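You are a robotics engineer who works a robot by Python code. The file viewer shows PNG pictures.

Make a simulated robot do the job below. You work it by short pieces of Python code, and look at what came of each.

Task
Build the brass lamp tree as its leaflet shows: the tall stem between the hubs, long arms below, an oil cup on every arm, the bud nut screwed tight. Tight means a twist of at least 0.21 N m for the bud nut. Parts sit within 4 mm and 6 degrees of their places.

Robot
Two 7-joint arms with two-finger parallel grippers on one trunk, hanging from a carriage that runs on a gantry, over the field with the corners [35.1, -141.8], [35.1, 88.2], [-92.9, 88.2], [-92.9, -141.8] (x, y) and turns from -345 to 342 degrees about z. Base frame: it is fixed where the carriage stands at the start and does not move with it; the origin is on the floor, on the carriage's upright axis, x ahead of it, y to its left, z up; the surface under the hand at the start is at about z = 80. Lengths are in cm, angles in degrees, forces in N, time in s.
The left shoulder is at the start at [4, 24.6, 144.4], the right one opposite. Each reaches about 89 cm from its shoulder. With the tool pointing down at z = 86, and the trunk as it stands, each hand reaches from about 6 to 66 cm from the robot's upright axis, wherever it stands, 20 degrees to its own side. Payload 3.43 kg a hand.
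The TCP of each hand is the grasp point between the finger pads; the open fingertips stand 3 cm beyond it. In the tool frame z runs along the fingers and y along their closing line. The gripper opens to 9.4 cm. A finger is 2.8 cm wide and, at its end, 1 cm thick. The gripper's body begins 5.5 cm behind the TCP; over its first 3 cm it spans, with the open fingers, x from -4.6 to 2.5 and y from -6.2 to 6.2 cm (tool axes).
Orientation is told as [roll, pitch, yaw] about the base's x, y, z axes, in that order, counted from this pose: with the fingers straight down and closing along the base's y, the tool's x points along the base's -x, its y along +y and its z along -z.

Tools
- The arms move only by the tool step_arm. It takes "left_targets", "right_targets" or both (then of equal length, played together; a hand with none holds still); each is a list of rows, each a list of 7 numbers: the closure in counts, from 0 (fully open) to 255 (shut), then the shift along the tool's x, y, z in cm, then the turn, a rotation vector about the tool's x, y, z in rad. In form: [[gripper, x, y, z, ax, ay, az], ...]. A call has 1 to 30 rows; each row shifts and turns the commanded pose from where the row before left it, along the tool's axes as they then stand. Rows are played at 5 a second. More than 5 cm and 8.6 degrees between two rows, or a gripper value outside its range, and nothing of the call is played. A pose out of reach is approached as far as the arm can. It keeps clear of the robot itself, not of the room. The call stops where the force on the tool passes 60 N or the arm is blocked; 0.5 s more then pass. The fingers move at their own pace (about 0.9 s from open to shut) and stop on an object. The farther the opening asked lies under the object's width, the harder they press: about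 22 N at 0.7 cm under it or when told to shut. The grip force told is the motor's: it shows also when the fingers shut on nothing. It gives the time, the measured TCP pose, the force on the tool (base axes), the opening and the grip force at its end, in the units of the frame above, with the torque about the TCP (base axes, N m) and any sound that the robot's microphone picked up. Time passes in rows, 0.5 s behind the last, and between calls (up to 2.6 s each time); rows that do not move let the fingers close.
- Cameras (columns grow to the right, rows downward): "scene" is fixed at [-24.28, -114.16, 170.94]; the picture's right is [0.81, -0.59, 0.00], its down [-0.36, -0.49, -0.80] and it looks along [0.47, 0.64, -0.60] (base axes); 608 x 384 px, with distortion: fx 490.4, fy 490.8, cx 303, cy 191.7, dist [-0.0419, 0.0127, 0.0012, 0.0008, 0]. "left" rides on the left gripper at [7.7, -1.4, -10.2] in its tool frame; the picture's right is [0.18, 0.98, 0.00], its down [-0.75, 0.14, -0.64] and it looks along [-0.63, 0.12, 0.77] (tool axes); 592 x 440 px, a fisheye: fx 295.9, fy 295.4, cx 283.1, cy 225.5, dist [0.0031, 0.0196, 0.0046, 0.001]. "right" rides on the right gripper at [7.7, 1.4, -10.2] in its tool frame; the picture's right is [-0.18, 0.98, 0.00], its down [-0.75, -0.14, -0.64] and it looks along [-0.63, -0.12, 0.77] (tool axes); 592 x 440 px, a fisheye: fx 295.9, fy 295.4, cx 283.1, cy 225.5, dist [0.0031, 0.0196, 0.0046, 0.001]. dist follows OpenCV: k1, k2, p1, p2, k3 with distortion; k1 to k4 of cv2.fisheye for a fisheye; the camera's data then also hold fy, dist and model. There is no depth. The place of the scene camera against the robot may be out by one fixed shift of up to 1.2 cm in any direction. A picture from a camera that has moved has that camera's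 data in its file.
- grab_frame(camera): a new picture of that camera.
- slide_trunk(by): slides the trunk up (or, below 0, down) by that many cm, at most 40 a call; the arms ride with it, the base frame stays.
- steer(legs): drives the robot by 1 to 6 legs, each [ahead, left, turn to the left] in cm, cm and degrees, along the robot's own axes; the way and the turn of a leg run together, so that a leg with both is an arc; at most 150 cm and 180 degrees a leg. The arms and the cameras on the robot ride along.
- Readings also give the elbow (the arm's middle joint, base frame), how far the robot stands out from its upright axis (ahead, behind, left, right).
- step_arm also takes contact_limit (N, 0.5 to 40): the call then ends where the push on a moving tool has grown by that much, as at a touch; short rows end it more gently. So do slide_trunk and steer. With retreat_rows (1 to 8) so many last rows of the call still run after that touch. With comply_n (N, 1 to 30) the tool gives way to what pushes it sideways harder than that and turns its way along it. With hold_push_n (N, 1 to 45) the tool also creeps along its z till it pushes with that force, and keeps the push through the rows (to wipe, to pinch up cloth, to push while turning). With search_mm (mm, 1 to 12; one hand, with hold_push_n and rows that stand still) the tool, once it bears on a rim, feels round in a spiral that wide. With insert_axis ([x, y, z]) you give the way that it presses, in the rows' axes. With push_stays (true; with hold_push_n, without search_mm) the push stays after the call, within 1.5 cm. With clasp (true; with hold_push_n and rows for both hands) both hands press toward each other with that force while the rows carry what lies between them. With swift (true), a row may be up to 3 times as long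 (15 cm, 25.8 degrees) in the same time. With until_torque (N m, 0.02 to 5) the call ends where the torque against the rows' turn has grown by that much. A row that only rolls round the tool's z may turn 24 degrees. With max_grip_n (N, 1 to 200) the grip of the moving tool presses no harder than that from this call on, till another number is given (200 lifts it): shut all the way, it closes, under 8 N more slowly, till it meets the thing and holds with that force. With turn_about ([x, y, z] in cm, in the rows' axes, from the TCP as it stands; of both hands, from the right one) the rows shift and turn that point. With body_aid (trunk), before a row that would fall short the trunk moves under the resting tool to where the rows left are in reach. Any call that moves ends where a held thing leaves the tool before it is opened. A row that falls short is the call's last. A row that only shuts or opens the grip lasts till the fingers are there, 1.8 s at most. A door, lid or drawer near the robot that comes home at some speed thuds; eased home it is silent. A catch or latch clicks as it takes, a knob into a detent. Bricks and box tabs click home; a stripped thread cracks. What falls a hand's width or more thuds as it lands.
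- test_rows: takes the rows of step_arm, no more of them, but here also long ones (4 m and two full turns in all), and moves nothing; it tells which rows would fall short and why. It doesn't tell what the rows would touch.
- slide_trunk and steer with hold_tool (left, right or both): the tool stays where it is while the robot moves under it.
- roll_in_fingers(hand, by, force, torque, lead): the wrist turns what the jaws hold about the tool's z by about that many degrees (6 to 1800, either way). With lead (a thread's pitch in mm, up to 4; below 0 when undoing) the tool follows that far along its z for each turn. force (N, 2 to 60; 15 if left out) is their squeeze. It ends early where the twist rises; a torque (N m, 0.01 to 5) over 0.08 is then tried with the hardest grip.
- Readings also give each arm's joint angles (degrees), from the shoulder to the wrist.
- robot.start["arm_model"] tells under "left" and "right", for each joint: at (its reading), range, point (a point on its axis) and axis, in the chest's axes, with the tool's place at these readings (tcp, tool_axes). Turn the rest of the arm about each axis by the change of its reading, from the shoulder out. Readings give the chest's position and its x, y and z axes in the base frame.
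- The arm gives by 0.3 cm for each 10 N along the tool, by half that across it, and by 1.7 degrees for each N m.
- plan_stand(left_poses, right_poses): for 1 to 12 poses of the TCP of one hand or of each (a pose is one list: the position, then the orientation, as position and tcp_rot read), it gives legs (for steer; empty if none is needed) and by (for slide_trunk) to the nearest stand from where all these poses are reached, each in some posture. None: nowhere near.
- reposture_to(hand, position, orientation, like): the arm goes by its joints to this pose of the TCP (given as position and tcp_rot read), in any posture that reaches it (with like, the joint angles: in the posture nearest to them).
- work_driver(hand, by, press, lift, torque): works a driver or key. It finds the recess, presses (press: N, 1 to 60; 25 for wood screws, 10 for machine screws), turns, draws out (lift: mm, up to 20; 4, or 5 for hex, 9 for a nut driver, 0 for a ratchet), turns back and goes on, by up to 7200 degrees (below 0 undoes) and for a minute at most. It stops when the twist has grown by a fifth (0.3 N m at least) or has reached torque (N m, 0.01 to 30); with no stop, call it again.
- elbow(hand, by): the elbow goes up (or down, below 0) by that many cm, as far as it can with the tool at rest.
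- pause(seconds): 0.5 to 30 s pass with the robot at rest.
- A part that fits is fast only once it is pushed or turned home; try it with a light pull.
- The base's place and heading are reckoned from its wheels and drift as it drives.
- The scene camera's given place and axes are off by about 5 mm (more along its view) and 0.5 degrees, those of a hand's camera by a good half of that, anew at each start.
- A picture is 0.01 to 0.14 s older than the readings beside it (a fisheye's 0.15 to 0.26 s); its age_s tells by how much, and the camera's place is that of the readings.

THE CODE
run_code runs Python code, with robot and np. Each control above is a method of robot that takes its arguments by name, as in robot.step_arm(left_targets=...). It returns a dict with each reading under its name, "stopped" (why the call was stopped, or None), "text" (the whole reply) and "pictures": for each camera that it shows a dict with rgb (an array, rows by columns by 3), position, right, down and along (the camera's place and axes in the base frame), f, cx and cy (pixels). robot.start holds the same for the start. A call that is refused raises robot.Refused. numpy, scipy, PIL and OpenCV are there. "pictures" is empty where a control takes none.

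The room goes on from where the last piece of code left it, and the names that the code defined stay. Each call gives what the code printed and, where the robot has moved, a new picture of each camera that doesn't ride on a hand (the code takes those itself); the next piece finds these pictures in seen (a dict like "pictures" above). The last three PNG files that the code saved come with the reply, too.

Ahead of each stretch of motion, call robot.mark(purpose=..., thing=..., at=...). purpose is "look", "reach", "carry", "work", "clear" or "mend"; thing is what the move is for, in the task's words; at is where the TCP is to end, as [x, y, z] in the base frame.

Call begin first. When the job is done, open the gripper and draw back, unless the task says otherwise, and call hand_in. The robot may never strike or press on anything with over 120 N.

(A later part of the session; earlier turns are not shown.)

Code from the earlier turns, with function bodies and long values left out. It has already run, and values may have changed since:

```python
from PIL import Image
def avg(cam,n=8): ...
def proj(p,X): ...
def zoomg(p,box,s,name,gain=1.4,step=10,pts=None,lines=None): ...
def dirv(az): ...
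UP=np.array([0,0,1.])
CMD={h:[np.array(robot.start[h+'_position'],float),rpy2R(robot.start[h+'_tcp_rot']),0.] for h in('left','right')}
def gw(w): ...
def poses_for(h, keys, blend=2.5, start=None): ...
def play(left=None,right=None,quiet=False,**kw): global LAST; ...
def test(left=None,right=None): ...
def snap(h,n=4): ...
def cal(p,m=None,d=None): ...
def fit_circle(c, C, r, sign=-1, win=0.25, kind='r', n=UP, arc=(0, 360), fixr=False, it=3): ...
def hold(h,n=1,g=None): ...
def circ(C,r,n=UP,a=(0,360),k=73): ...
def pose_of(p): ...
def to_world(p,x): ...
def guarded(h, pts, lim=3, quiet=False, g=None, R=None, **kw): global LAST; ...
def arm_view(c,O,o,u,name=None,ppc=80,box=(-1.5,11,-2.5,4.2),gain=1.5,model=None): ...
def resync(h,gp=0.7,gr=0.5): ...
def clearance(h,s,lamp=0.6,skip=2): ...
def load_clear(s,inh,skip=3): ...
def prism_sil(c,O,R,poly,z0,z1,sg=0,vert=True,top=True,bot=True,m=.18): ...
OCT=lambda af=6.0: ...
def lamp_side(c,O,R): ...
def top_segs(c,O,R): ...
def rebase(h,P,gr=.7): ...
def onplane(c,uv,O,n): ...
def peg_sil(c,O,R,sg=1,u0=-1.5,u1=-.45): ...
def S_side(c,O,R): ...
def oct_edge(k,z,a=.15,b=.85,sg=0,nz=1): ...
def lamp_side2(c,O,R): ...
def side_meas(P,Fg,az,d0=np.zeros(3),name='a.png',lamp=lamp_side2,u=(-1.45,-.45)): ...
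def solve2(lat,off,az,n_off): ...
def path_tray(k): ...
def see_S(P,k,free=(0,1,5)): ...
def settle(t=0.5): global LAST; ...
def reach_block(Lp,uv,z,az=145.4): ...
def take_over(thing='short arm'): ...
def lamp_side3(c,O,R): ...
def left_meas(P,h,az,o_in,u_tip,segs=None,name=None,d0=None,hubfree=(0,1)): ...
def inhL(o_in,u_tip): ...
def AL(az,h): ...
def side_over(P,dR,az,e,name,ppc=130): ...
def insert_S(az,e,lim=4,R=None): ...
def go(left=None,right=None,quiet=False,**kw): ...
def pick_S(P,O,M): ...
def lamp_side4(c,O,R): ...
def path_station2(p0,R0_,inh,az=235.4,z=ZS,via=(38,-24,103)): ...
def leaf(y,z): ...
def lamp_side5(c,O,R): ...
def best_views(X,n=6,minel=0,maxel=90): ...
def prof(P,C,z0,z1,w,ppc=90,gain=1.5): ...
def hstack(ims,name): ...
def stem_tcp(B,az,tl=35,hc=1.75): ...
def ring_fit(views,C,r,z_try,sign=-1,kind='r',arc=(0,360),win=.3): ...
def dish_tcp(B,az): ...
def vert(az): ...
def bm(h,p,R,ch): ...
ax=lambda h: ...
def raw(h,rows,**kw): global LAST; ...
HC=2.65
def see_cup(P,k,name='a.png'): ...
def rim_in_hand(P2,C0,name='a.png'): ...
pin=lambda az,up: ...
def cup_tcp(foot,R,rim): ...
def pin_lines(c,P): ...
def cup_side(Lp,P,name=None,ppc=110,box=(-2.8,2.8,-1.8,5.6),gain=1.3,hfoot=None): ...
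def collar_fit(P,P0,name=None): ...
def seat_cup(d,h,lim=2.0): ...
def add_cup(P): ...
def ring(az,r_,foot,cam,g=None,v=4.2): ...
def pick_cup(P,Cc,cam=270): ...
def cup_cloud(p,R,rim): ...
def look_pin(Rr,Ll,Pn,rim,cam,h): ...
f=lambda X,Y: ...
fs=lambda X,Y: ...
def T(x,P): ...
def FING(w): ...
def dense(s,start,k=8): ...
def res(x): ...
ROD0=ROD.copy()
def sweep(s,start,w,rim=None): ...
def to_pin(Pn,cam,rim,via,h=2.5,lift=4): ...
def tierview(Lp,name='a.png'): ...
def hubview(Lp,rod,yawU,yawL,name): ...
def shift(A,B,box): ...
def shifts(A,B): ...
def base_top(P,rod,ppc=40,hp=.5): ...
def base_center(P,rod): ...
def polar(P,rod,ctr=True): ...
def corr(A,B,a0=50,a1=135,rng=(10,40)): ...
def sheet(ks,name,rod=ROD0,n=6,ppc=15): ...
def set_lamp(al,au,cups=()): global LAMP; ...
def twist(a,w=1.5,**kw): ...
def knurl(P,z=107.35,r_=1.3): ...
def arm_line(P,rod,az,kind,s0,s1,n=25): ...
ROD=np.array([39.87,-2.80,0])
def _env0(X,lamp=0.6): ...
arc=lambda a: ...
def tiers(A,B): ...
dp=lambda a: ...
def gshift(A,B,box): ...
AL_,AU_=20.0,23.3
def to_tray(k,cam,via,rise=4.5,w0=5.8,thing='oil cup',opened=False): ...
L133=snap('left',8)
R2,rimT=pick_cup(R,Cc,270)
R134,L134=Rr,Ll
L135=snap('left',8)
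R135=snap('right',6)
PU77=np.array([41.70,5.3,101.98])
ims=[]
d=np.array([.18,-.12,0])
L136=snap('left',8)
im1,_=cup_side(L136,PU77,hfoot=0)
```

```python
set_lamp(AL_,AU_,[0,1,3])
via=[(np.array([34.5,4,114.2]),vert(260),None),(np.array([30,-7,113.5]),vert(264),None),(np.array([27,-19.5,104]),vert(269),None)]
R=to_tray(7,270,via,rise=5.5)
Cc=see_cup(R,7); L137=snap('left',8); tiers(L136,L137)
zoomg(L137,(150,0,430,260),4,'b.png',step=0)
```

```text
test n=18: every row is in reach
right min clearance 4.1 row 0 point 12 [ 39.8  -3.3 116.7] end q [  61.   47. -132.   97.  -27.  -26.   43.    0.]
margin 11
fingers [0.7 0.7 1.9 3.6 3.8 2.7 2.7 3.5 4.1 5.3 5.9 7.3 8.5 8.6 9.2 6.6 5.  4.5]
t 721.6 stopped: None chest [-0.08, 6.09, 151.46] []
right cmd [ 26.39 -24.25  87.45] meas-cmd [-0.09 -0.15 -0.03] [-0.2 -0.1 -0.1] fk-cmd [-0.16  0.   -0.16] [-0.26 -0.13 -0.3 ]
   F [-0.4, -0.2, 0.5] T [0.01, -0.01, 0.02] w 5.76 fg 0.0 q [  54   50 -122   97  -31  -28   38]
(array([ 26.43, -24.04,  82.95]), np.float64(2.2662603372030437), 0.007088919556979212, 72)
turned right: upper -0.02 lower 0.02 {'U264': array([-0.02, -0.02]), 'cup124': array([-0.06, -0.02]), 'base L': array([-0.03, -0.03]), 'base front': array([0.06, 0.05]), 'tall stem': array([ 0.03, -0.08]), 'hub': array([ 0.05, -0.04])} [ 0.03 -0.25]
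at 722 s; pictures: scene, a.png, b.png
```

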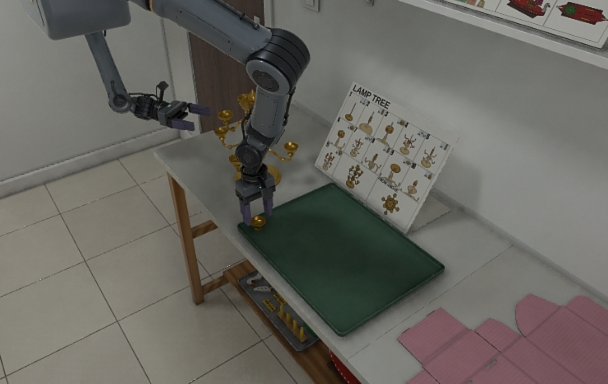

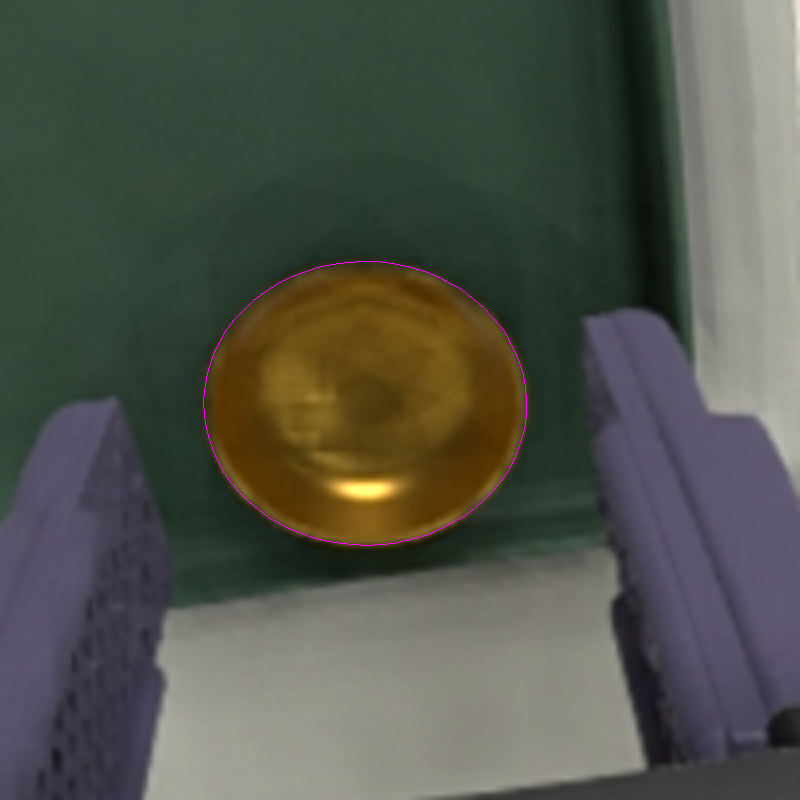

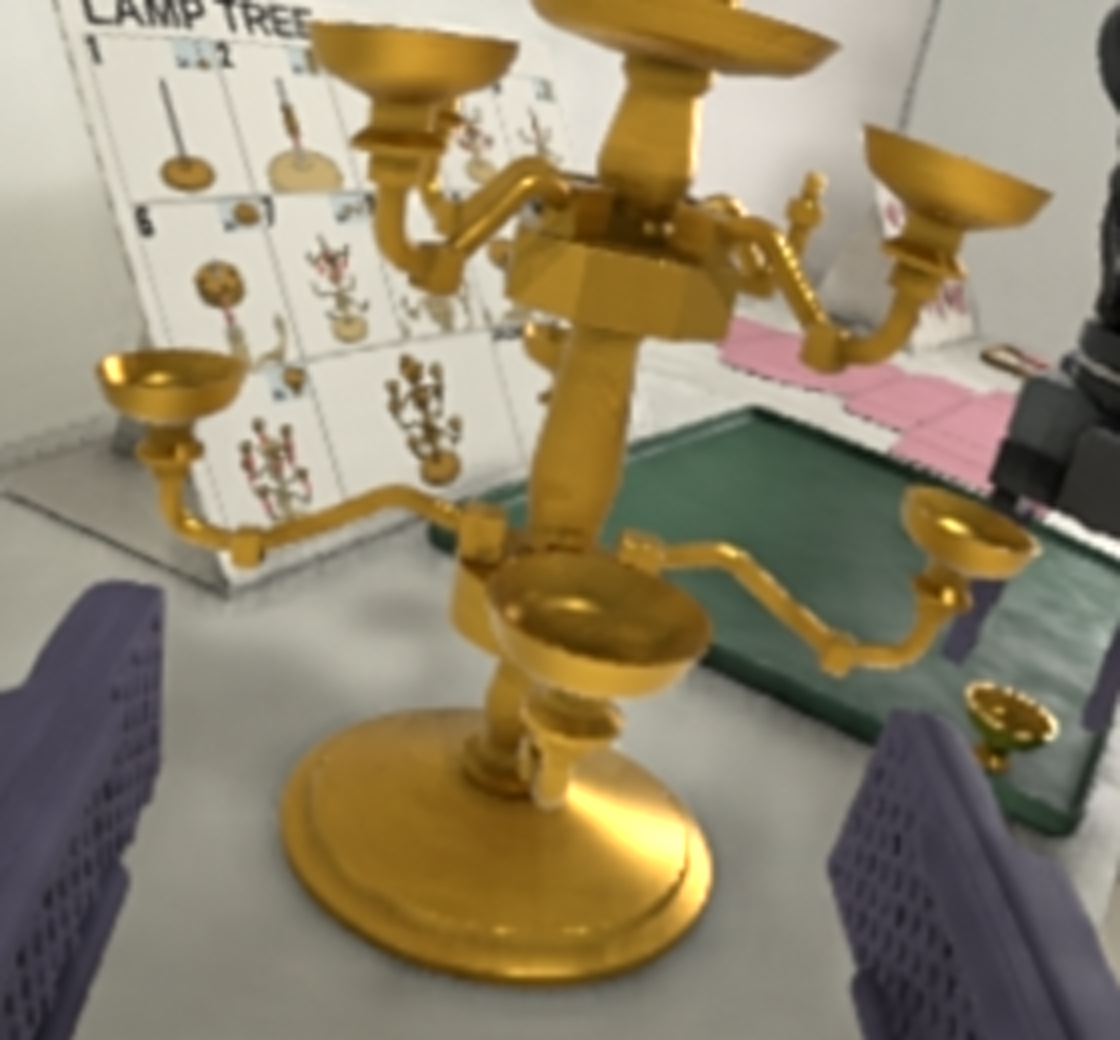

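```python
R2,rimT=pick_cup(R,Cc,270)
Pn=pin(257.3,1)+UP*.05-dirv(257.3)*.1
via=[(np.array([30,-21.5,103]),vert(266),None),(np.array([35.5,-15,111.8]),vert(259),None)]
Rr,Ll=to_pin(Pn,257,rimT,via,h=2.7); R138,L138=Rr,Ll
```

```text
w 4.23 rim in hand [ 0.15 -0.01  2.19] (0.006977716921408472, 72)
test n=14: every row is in reach
right min clearance 5.4 row 13 point 10 [ 39.1  -6.2 115. ] end q [  79.   38. -105.  112.  -73.  -17.   86.    0.]
margin 10
load [0.4 1.  2.5 5.3 8.7 9.2 8.6 6.6 5.4 3.9 3.  2.2 1.7 1.4]
t 728.2 stopped: None chest [-0.0, 5.96, 151.33] []
right cmd [ 38.1  -10.65 109.51] meas-cmd [-0.02  0.07  0.12] [ 0.17 -0.14  0.3 ] fk-cmd [-0.11 -0.06  0.1 ] [ 0.12 -0.14  0.26]
   F [-0.5, 0.1, 0.0] T [0.05, -0.01, 0.0] w 4.23 fg 21.8 q [  81   38 -108  113  -70  -16   87]
foot [ 38.02 -10.78 104.75] collar [ 38.15 -10.57 101.97] (0.011950231951030565, 72) nominal [ 38.07 -10.8  101.97]
view az -72 dist 39.5
at 728 s; pictures: scene, a.png
```

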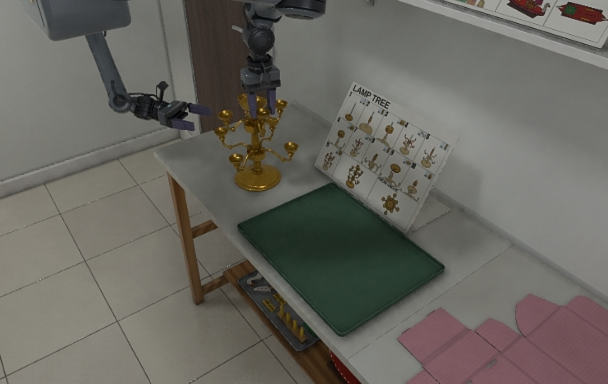

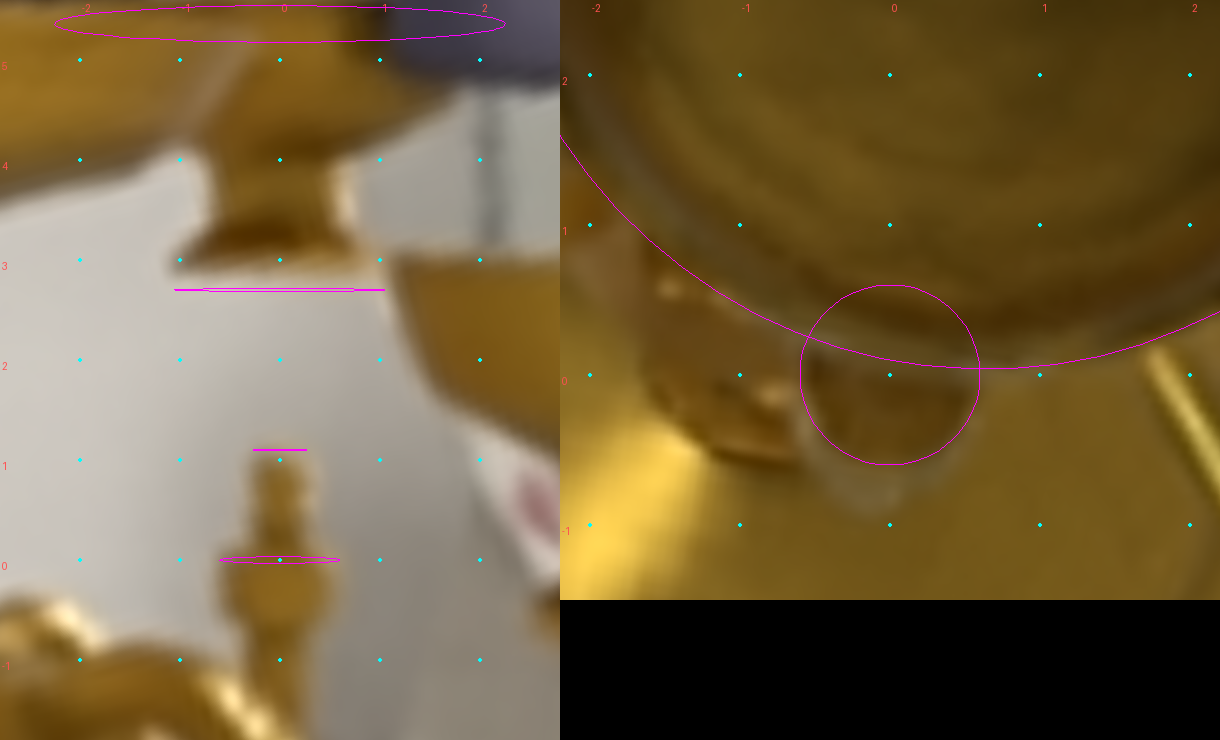

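```python
r=seat_cup(np.array([-.03,-.08]),2.8)
L139=snap('left',8); R139=snap('right',6)
PU257=np.array([38.05,-10.8,102.0])
im1,_=cup_side(L139,PU257,hfoot=0); im1.save('a.png'); print('foot',to_world(R139,rimT+[0,0,HC]))
```

```text
t 733.0 stopped: stopped in row 21 (right hand): the force on the tool changed by as much as was asked; the commanded pose now lies on the row's line, as far along as the tool got chest [-0.0, 5.95, 151.33] []
right cmd [ 38.07 -10.73 106.87] meas-cmd [-0.11 -0.05  0.05] [ 0.17 -0.14 -0.4 ] fk-cmd [-0.03 -0.1  -0.07] [ 0.14 -0.12 -0.26]
   F [-0.5, -0.6, -0.8] T [-0.01, 0.0, 0.03] w 4.23 fg 22.2 q [  78   37 -110  110  -68  -18   84]
moved [-0.03 -0.08 -2.64] of [-0.03 -0.08 -3.25]
view az -72 dist 39.5
foot [ 38.01 -10.89 101.99]
at 734 s; pictures: scene, a.png
```

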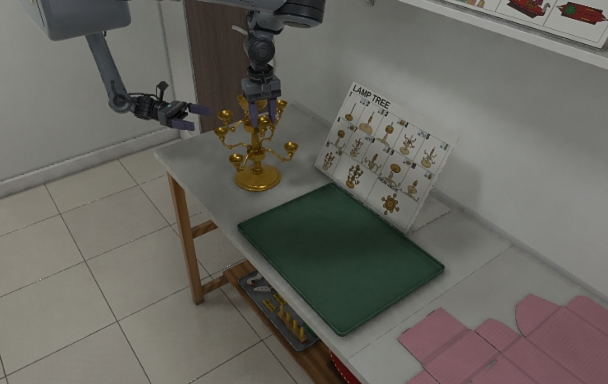

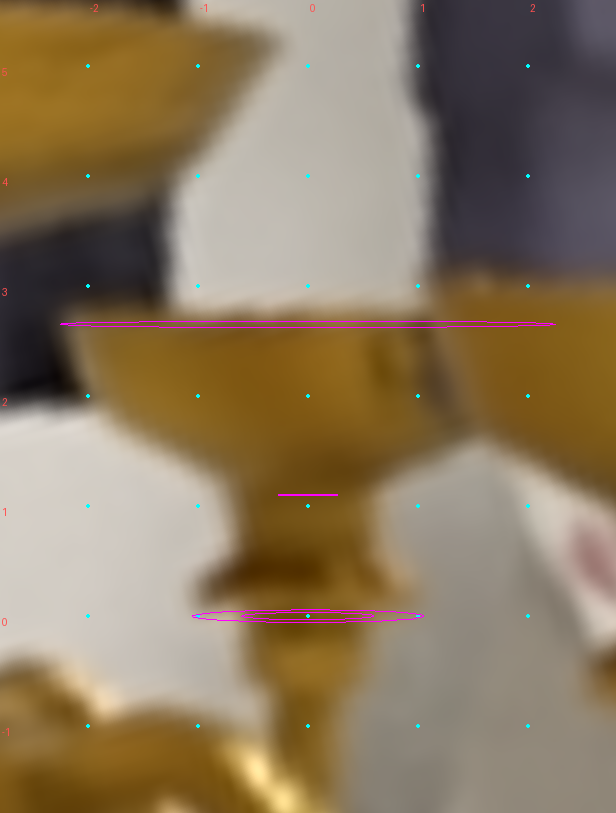

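```python
set_lamp(AL_,AU_,[0,1,2,3])
resync('right'); resync('left'); p0,R0_,_=CMD['right']; pe=np.array([35.,-29,116])
s=poses_for('right',[(p0+UP*5+[0,-.2,0],None,None,2.2),(np.array([37,-18,114.5]),None,gw(7.5)),(pe,None,0.)],blend=1.8,start=(p0,R0_,gw(5.8)))
pl,Rl,_=CMD['left']; ple=pl-Rl[:,2]*11+UP*5
sl=poses_for('left',[(ple,None,0.,1.6)],blend=1.8)
n=max(len(s),len(sl)); s+=[s[-1]]*(n-len(s)); sl+=[sl[-1]]*(n-len(sl))
t_=test(left=sl,right=s); c1=clearance('right',s); D=sweep(s,CMD['right'],5.8); print(D.round(1)); assert D[3:].min()>2.5 and 'every row' in t_['text'] and c1>2
robot.mark(purpose='clear',thing='oil cup',at=[float(v) for v in pe])
r=play(right=hold('right',1,gw(5.8)),quiet=True); assert r['right_grip_width']>5.2
r=go(left=sl,right=s)
L140=snap('left',12); R140=snap('right',8); S9=avg('scene',8)
zoomg(L140,(200,30,390,240),5,'a.png',step=0); zoomg(R140,(120,100,480,300),3,'b.png',step=0); zoomg(S9,(200,80,315,200),8,'c.png',step=0)
```

```text
test n=10: every row is in reach
right min clearance 4.0 row 0 point 10 [ 39.1  -6.3 113. ] end q [  90.   72. -108.  124.  -75.  -10.   64.    0.]
[ 0.7  0.7  1.9  3.7  5.4  7.5 10.4 13.6 16.2 17.1]
t 737.2 stopped: None chest [0.01, 5.96, 151.33] []
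left cmd [ 23.85  26.79 101.25] meas-cmd [ 0.04  0.08 -0.05] [-0.06 -0.06 -0.09] fk-cmd [ 0.06  0.17 -0.1 ] [ 0.02 -0.11 -0.1 ]
   F [-1.2, 0.0, -0.2] T [-0.02, 0.01, -0.03] w 9.22 fg 0.1 q [  17   56 -110   86   62   40 -129]
right cmd [ 35. -29. 116.] meas-cmd [ 0.03 -0.02 -0.18] [ 0.12 -0.39 -0.04] fk-cmd [-0.    0.01 -0.1 ] [-0.01 -0.33  0.01]
   F [-0.5, 0.4, -0.6] T [0.0, -0.01, 0.0] w 9.27 fg 0.0 q [  94   72 -113  124  -73  -10   64]
at 737 s; pictures: scene, a.png, b.png, c.png
```

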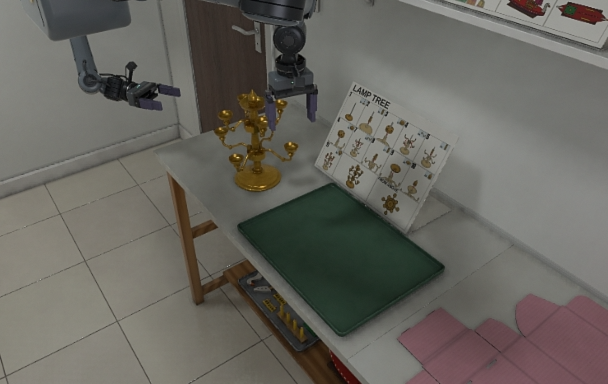

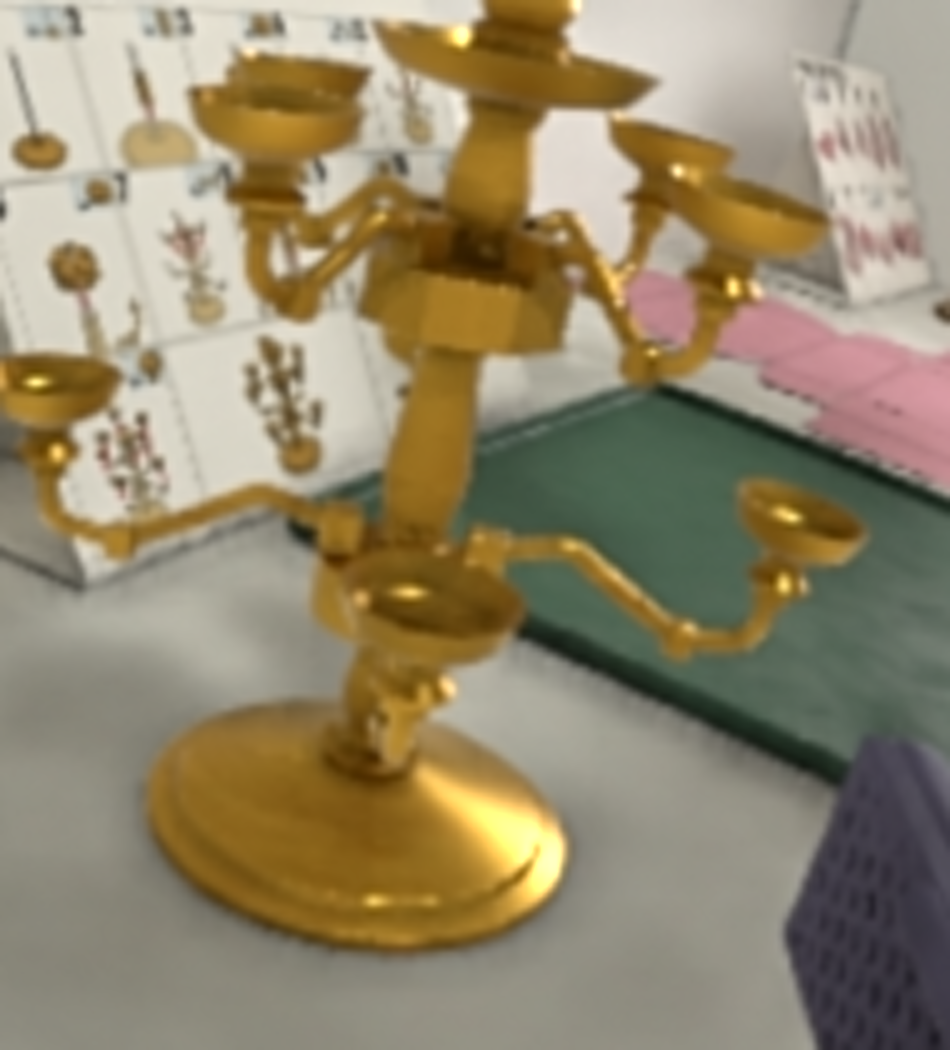

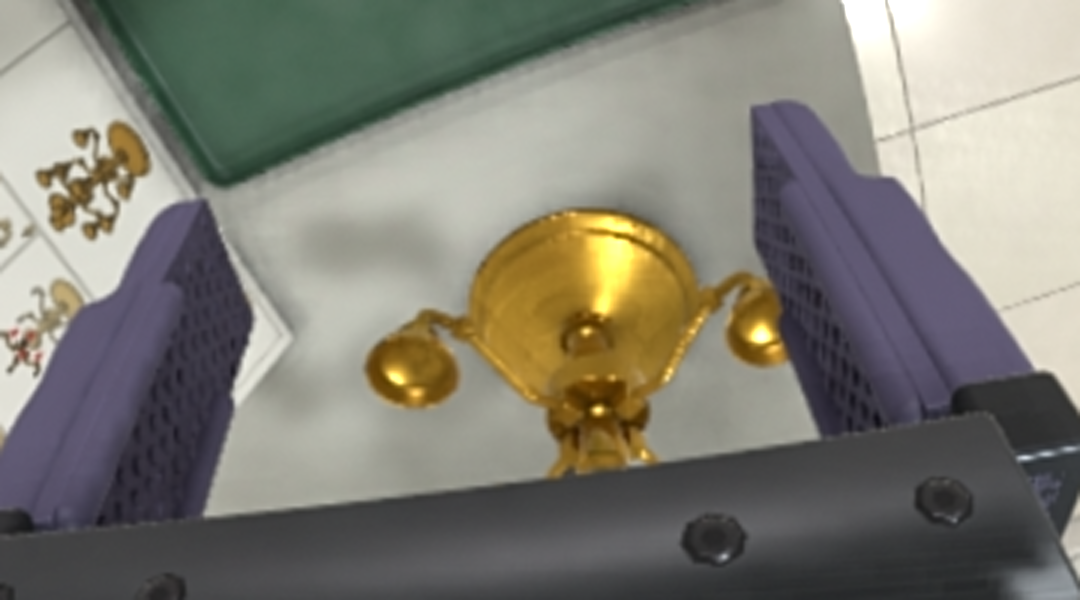

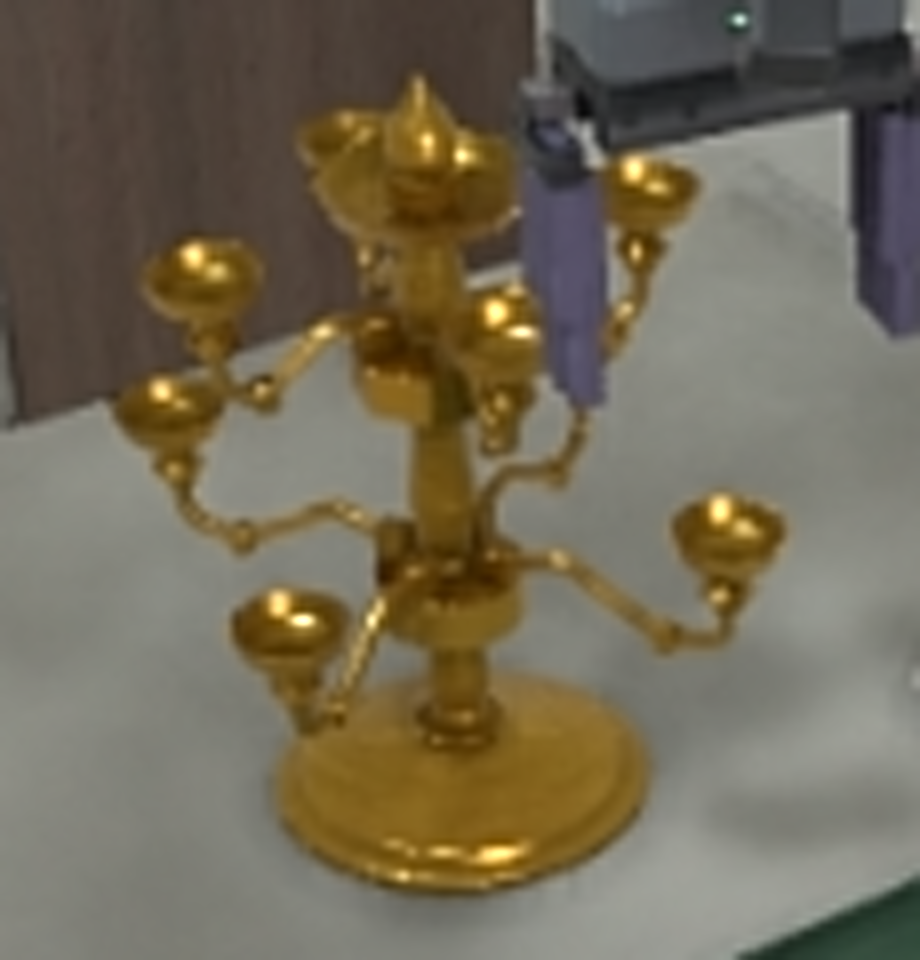

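```python
cl=cal(L140); cs=cal(S9); cr=cal(R140)
CP=[ROD+dirv(10.6+AL_+90*k)*11.72+UP*91.88 for k in range(4)]+[ROD+dirv(54+AU_+90*k)*8.27+UP*102.0 for k in range(4)]
ims=[]
for P in CP:
    ims.append(cup_side(L140,P,ppc=55,box=(-2.9,2.9,-2.5,4.2),hfoot=0)[0])
def vst(a,b,name):
    W=max(a.width,b.width); im=Image.new('RGB',(W,a.height+b.height)); im.paste(a,(0,0)); im.paste(b,(0,a.height)); im.save(name)
hstack(ims[:4],'a.png'); A_i=Image.open('a.png').copy(); hstack(ims[4:],'a.png'); B_i=Image.open('a.png').copy(); vst(A_i,B_i,'a.png')
zoomg(S9,(200,80,315,200),8,'b.png',step=0,lines=[proj(cs,circ(P+UP*HC,2.25)) for P in CP])
C=fit_circle(cr,CP[3]+UP*HC,2.25,sign=1,kind='b',win=.45,fixr=True); print('far lower cup',C[0],'model',CP[3]+UP*HC)
zoomg(R140,(220,160,400,270),6,'c.png',step=0,lines=[proj(cr,circ(P+UP*HC,2.25)) for P in CP[2:4]])
print('lamp moved',np.linalg.norm(ROD-ROD0).round(1))
```

```text
view az -47 dist 47.8
view az -64 dist 36.4
view az -77 dist 49.0
view az -62 dist 58.0
view az -55 dist 38.4
view az -72 dist 39.6
view az -69 dist 50.8
view az -55 dist 49.9
far lower cup [ 45.93 -13.    94.53] model [ 45.84 -12.89  94.53]
lamp moved 2.9
at 737 s; pictures: a.png, b.png, c.png
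```

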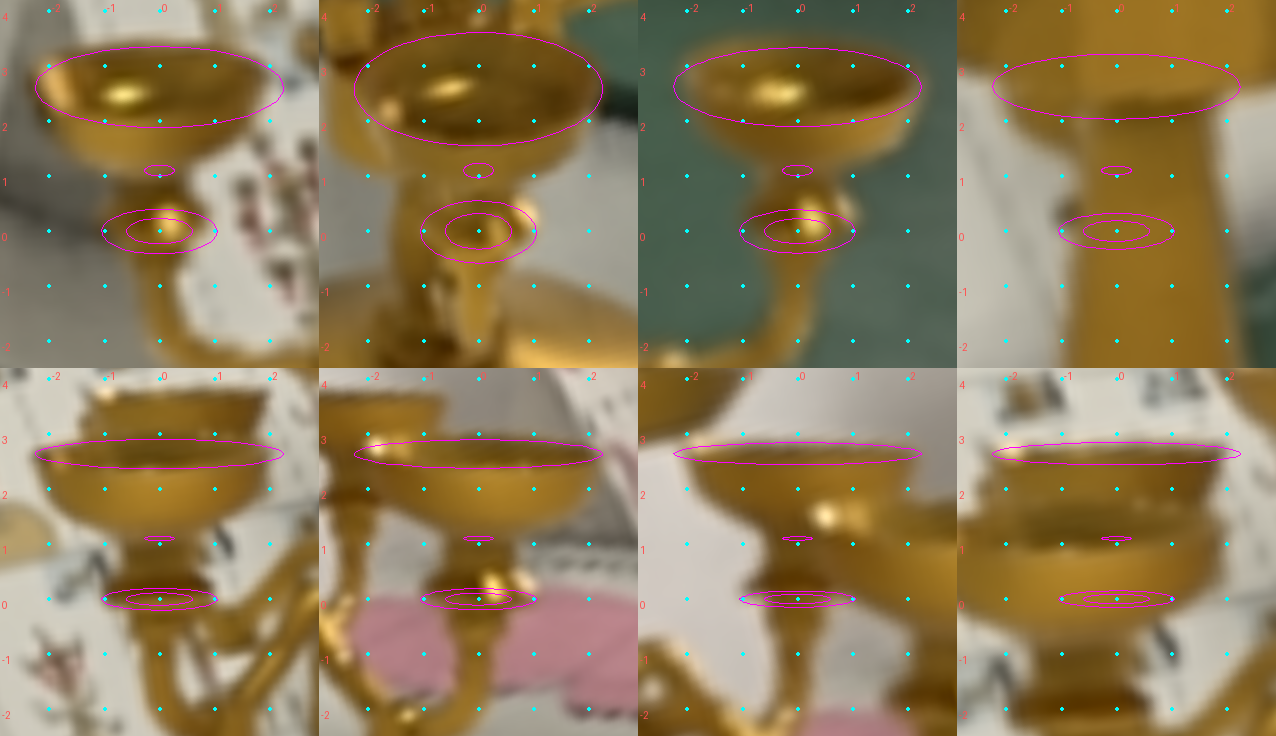

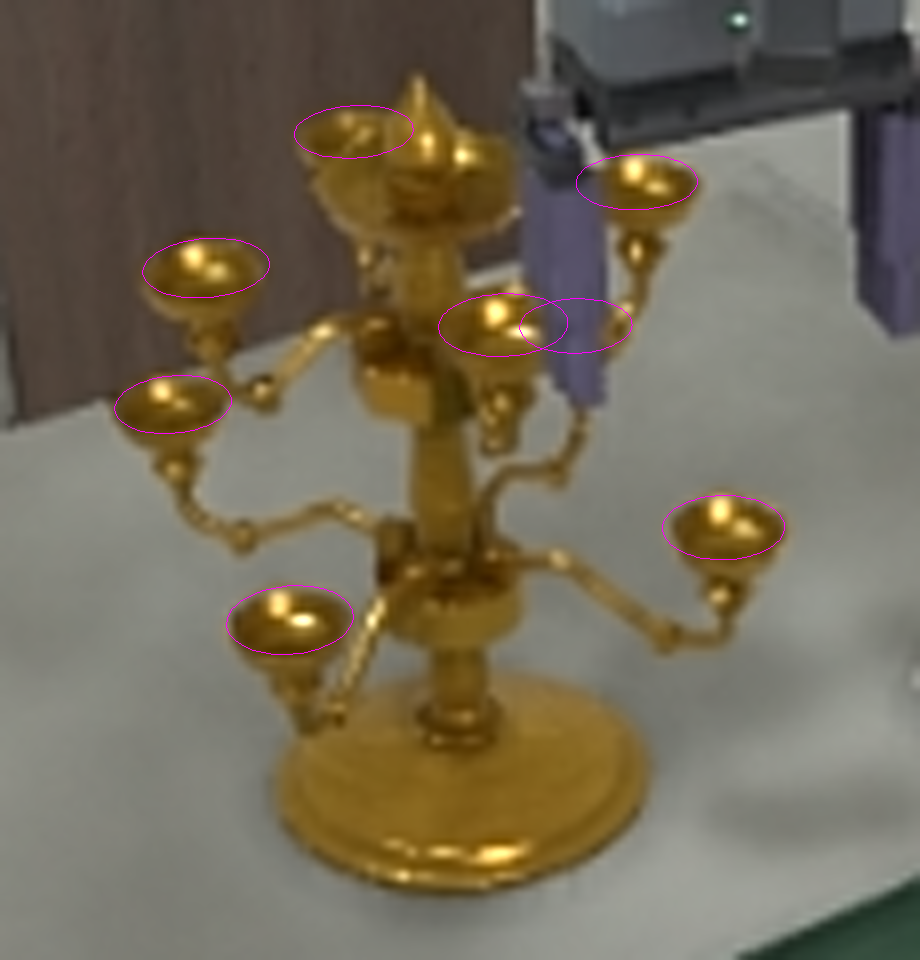

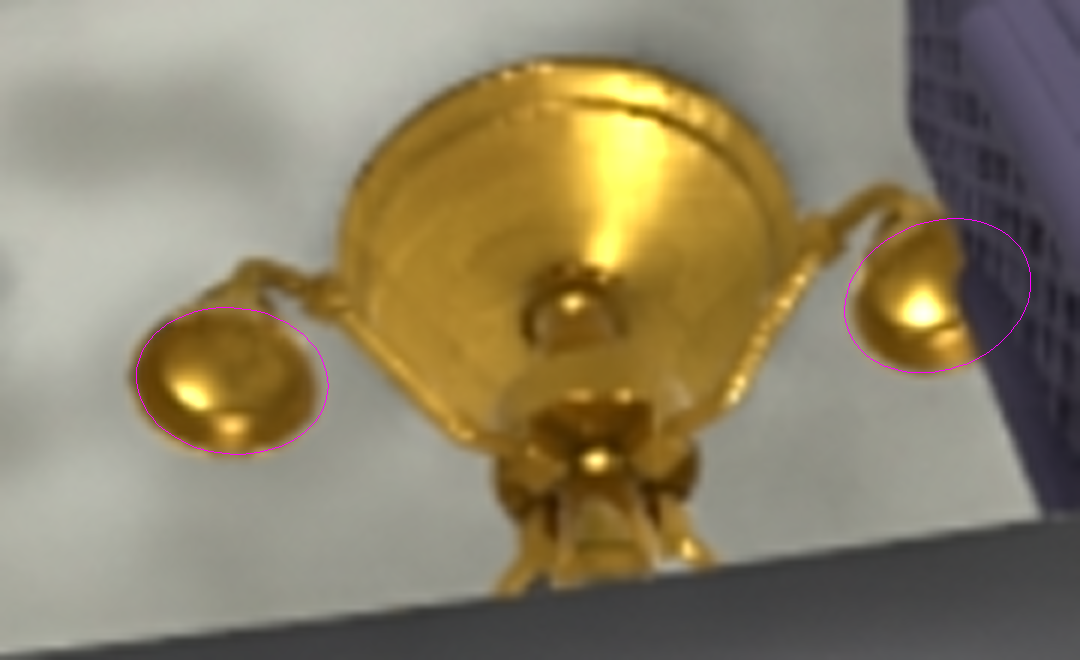

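Request:
hand_in()

```text
Handed in.
```

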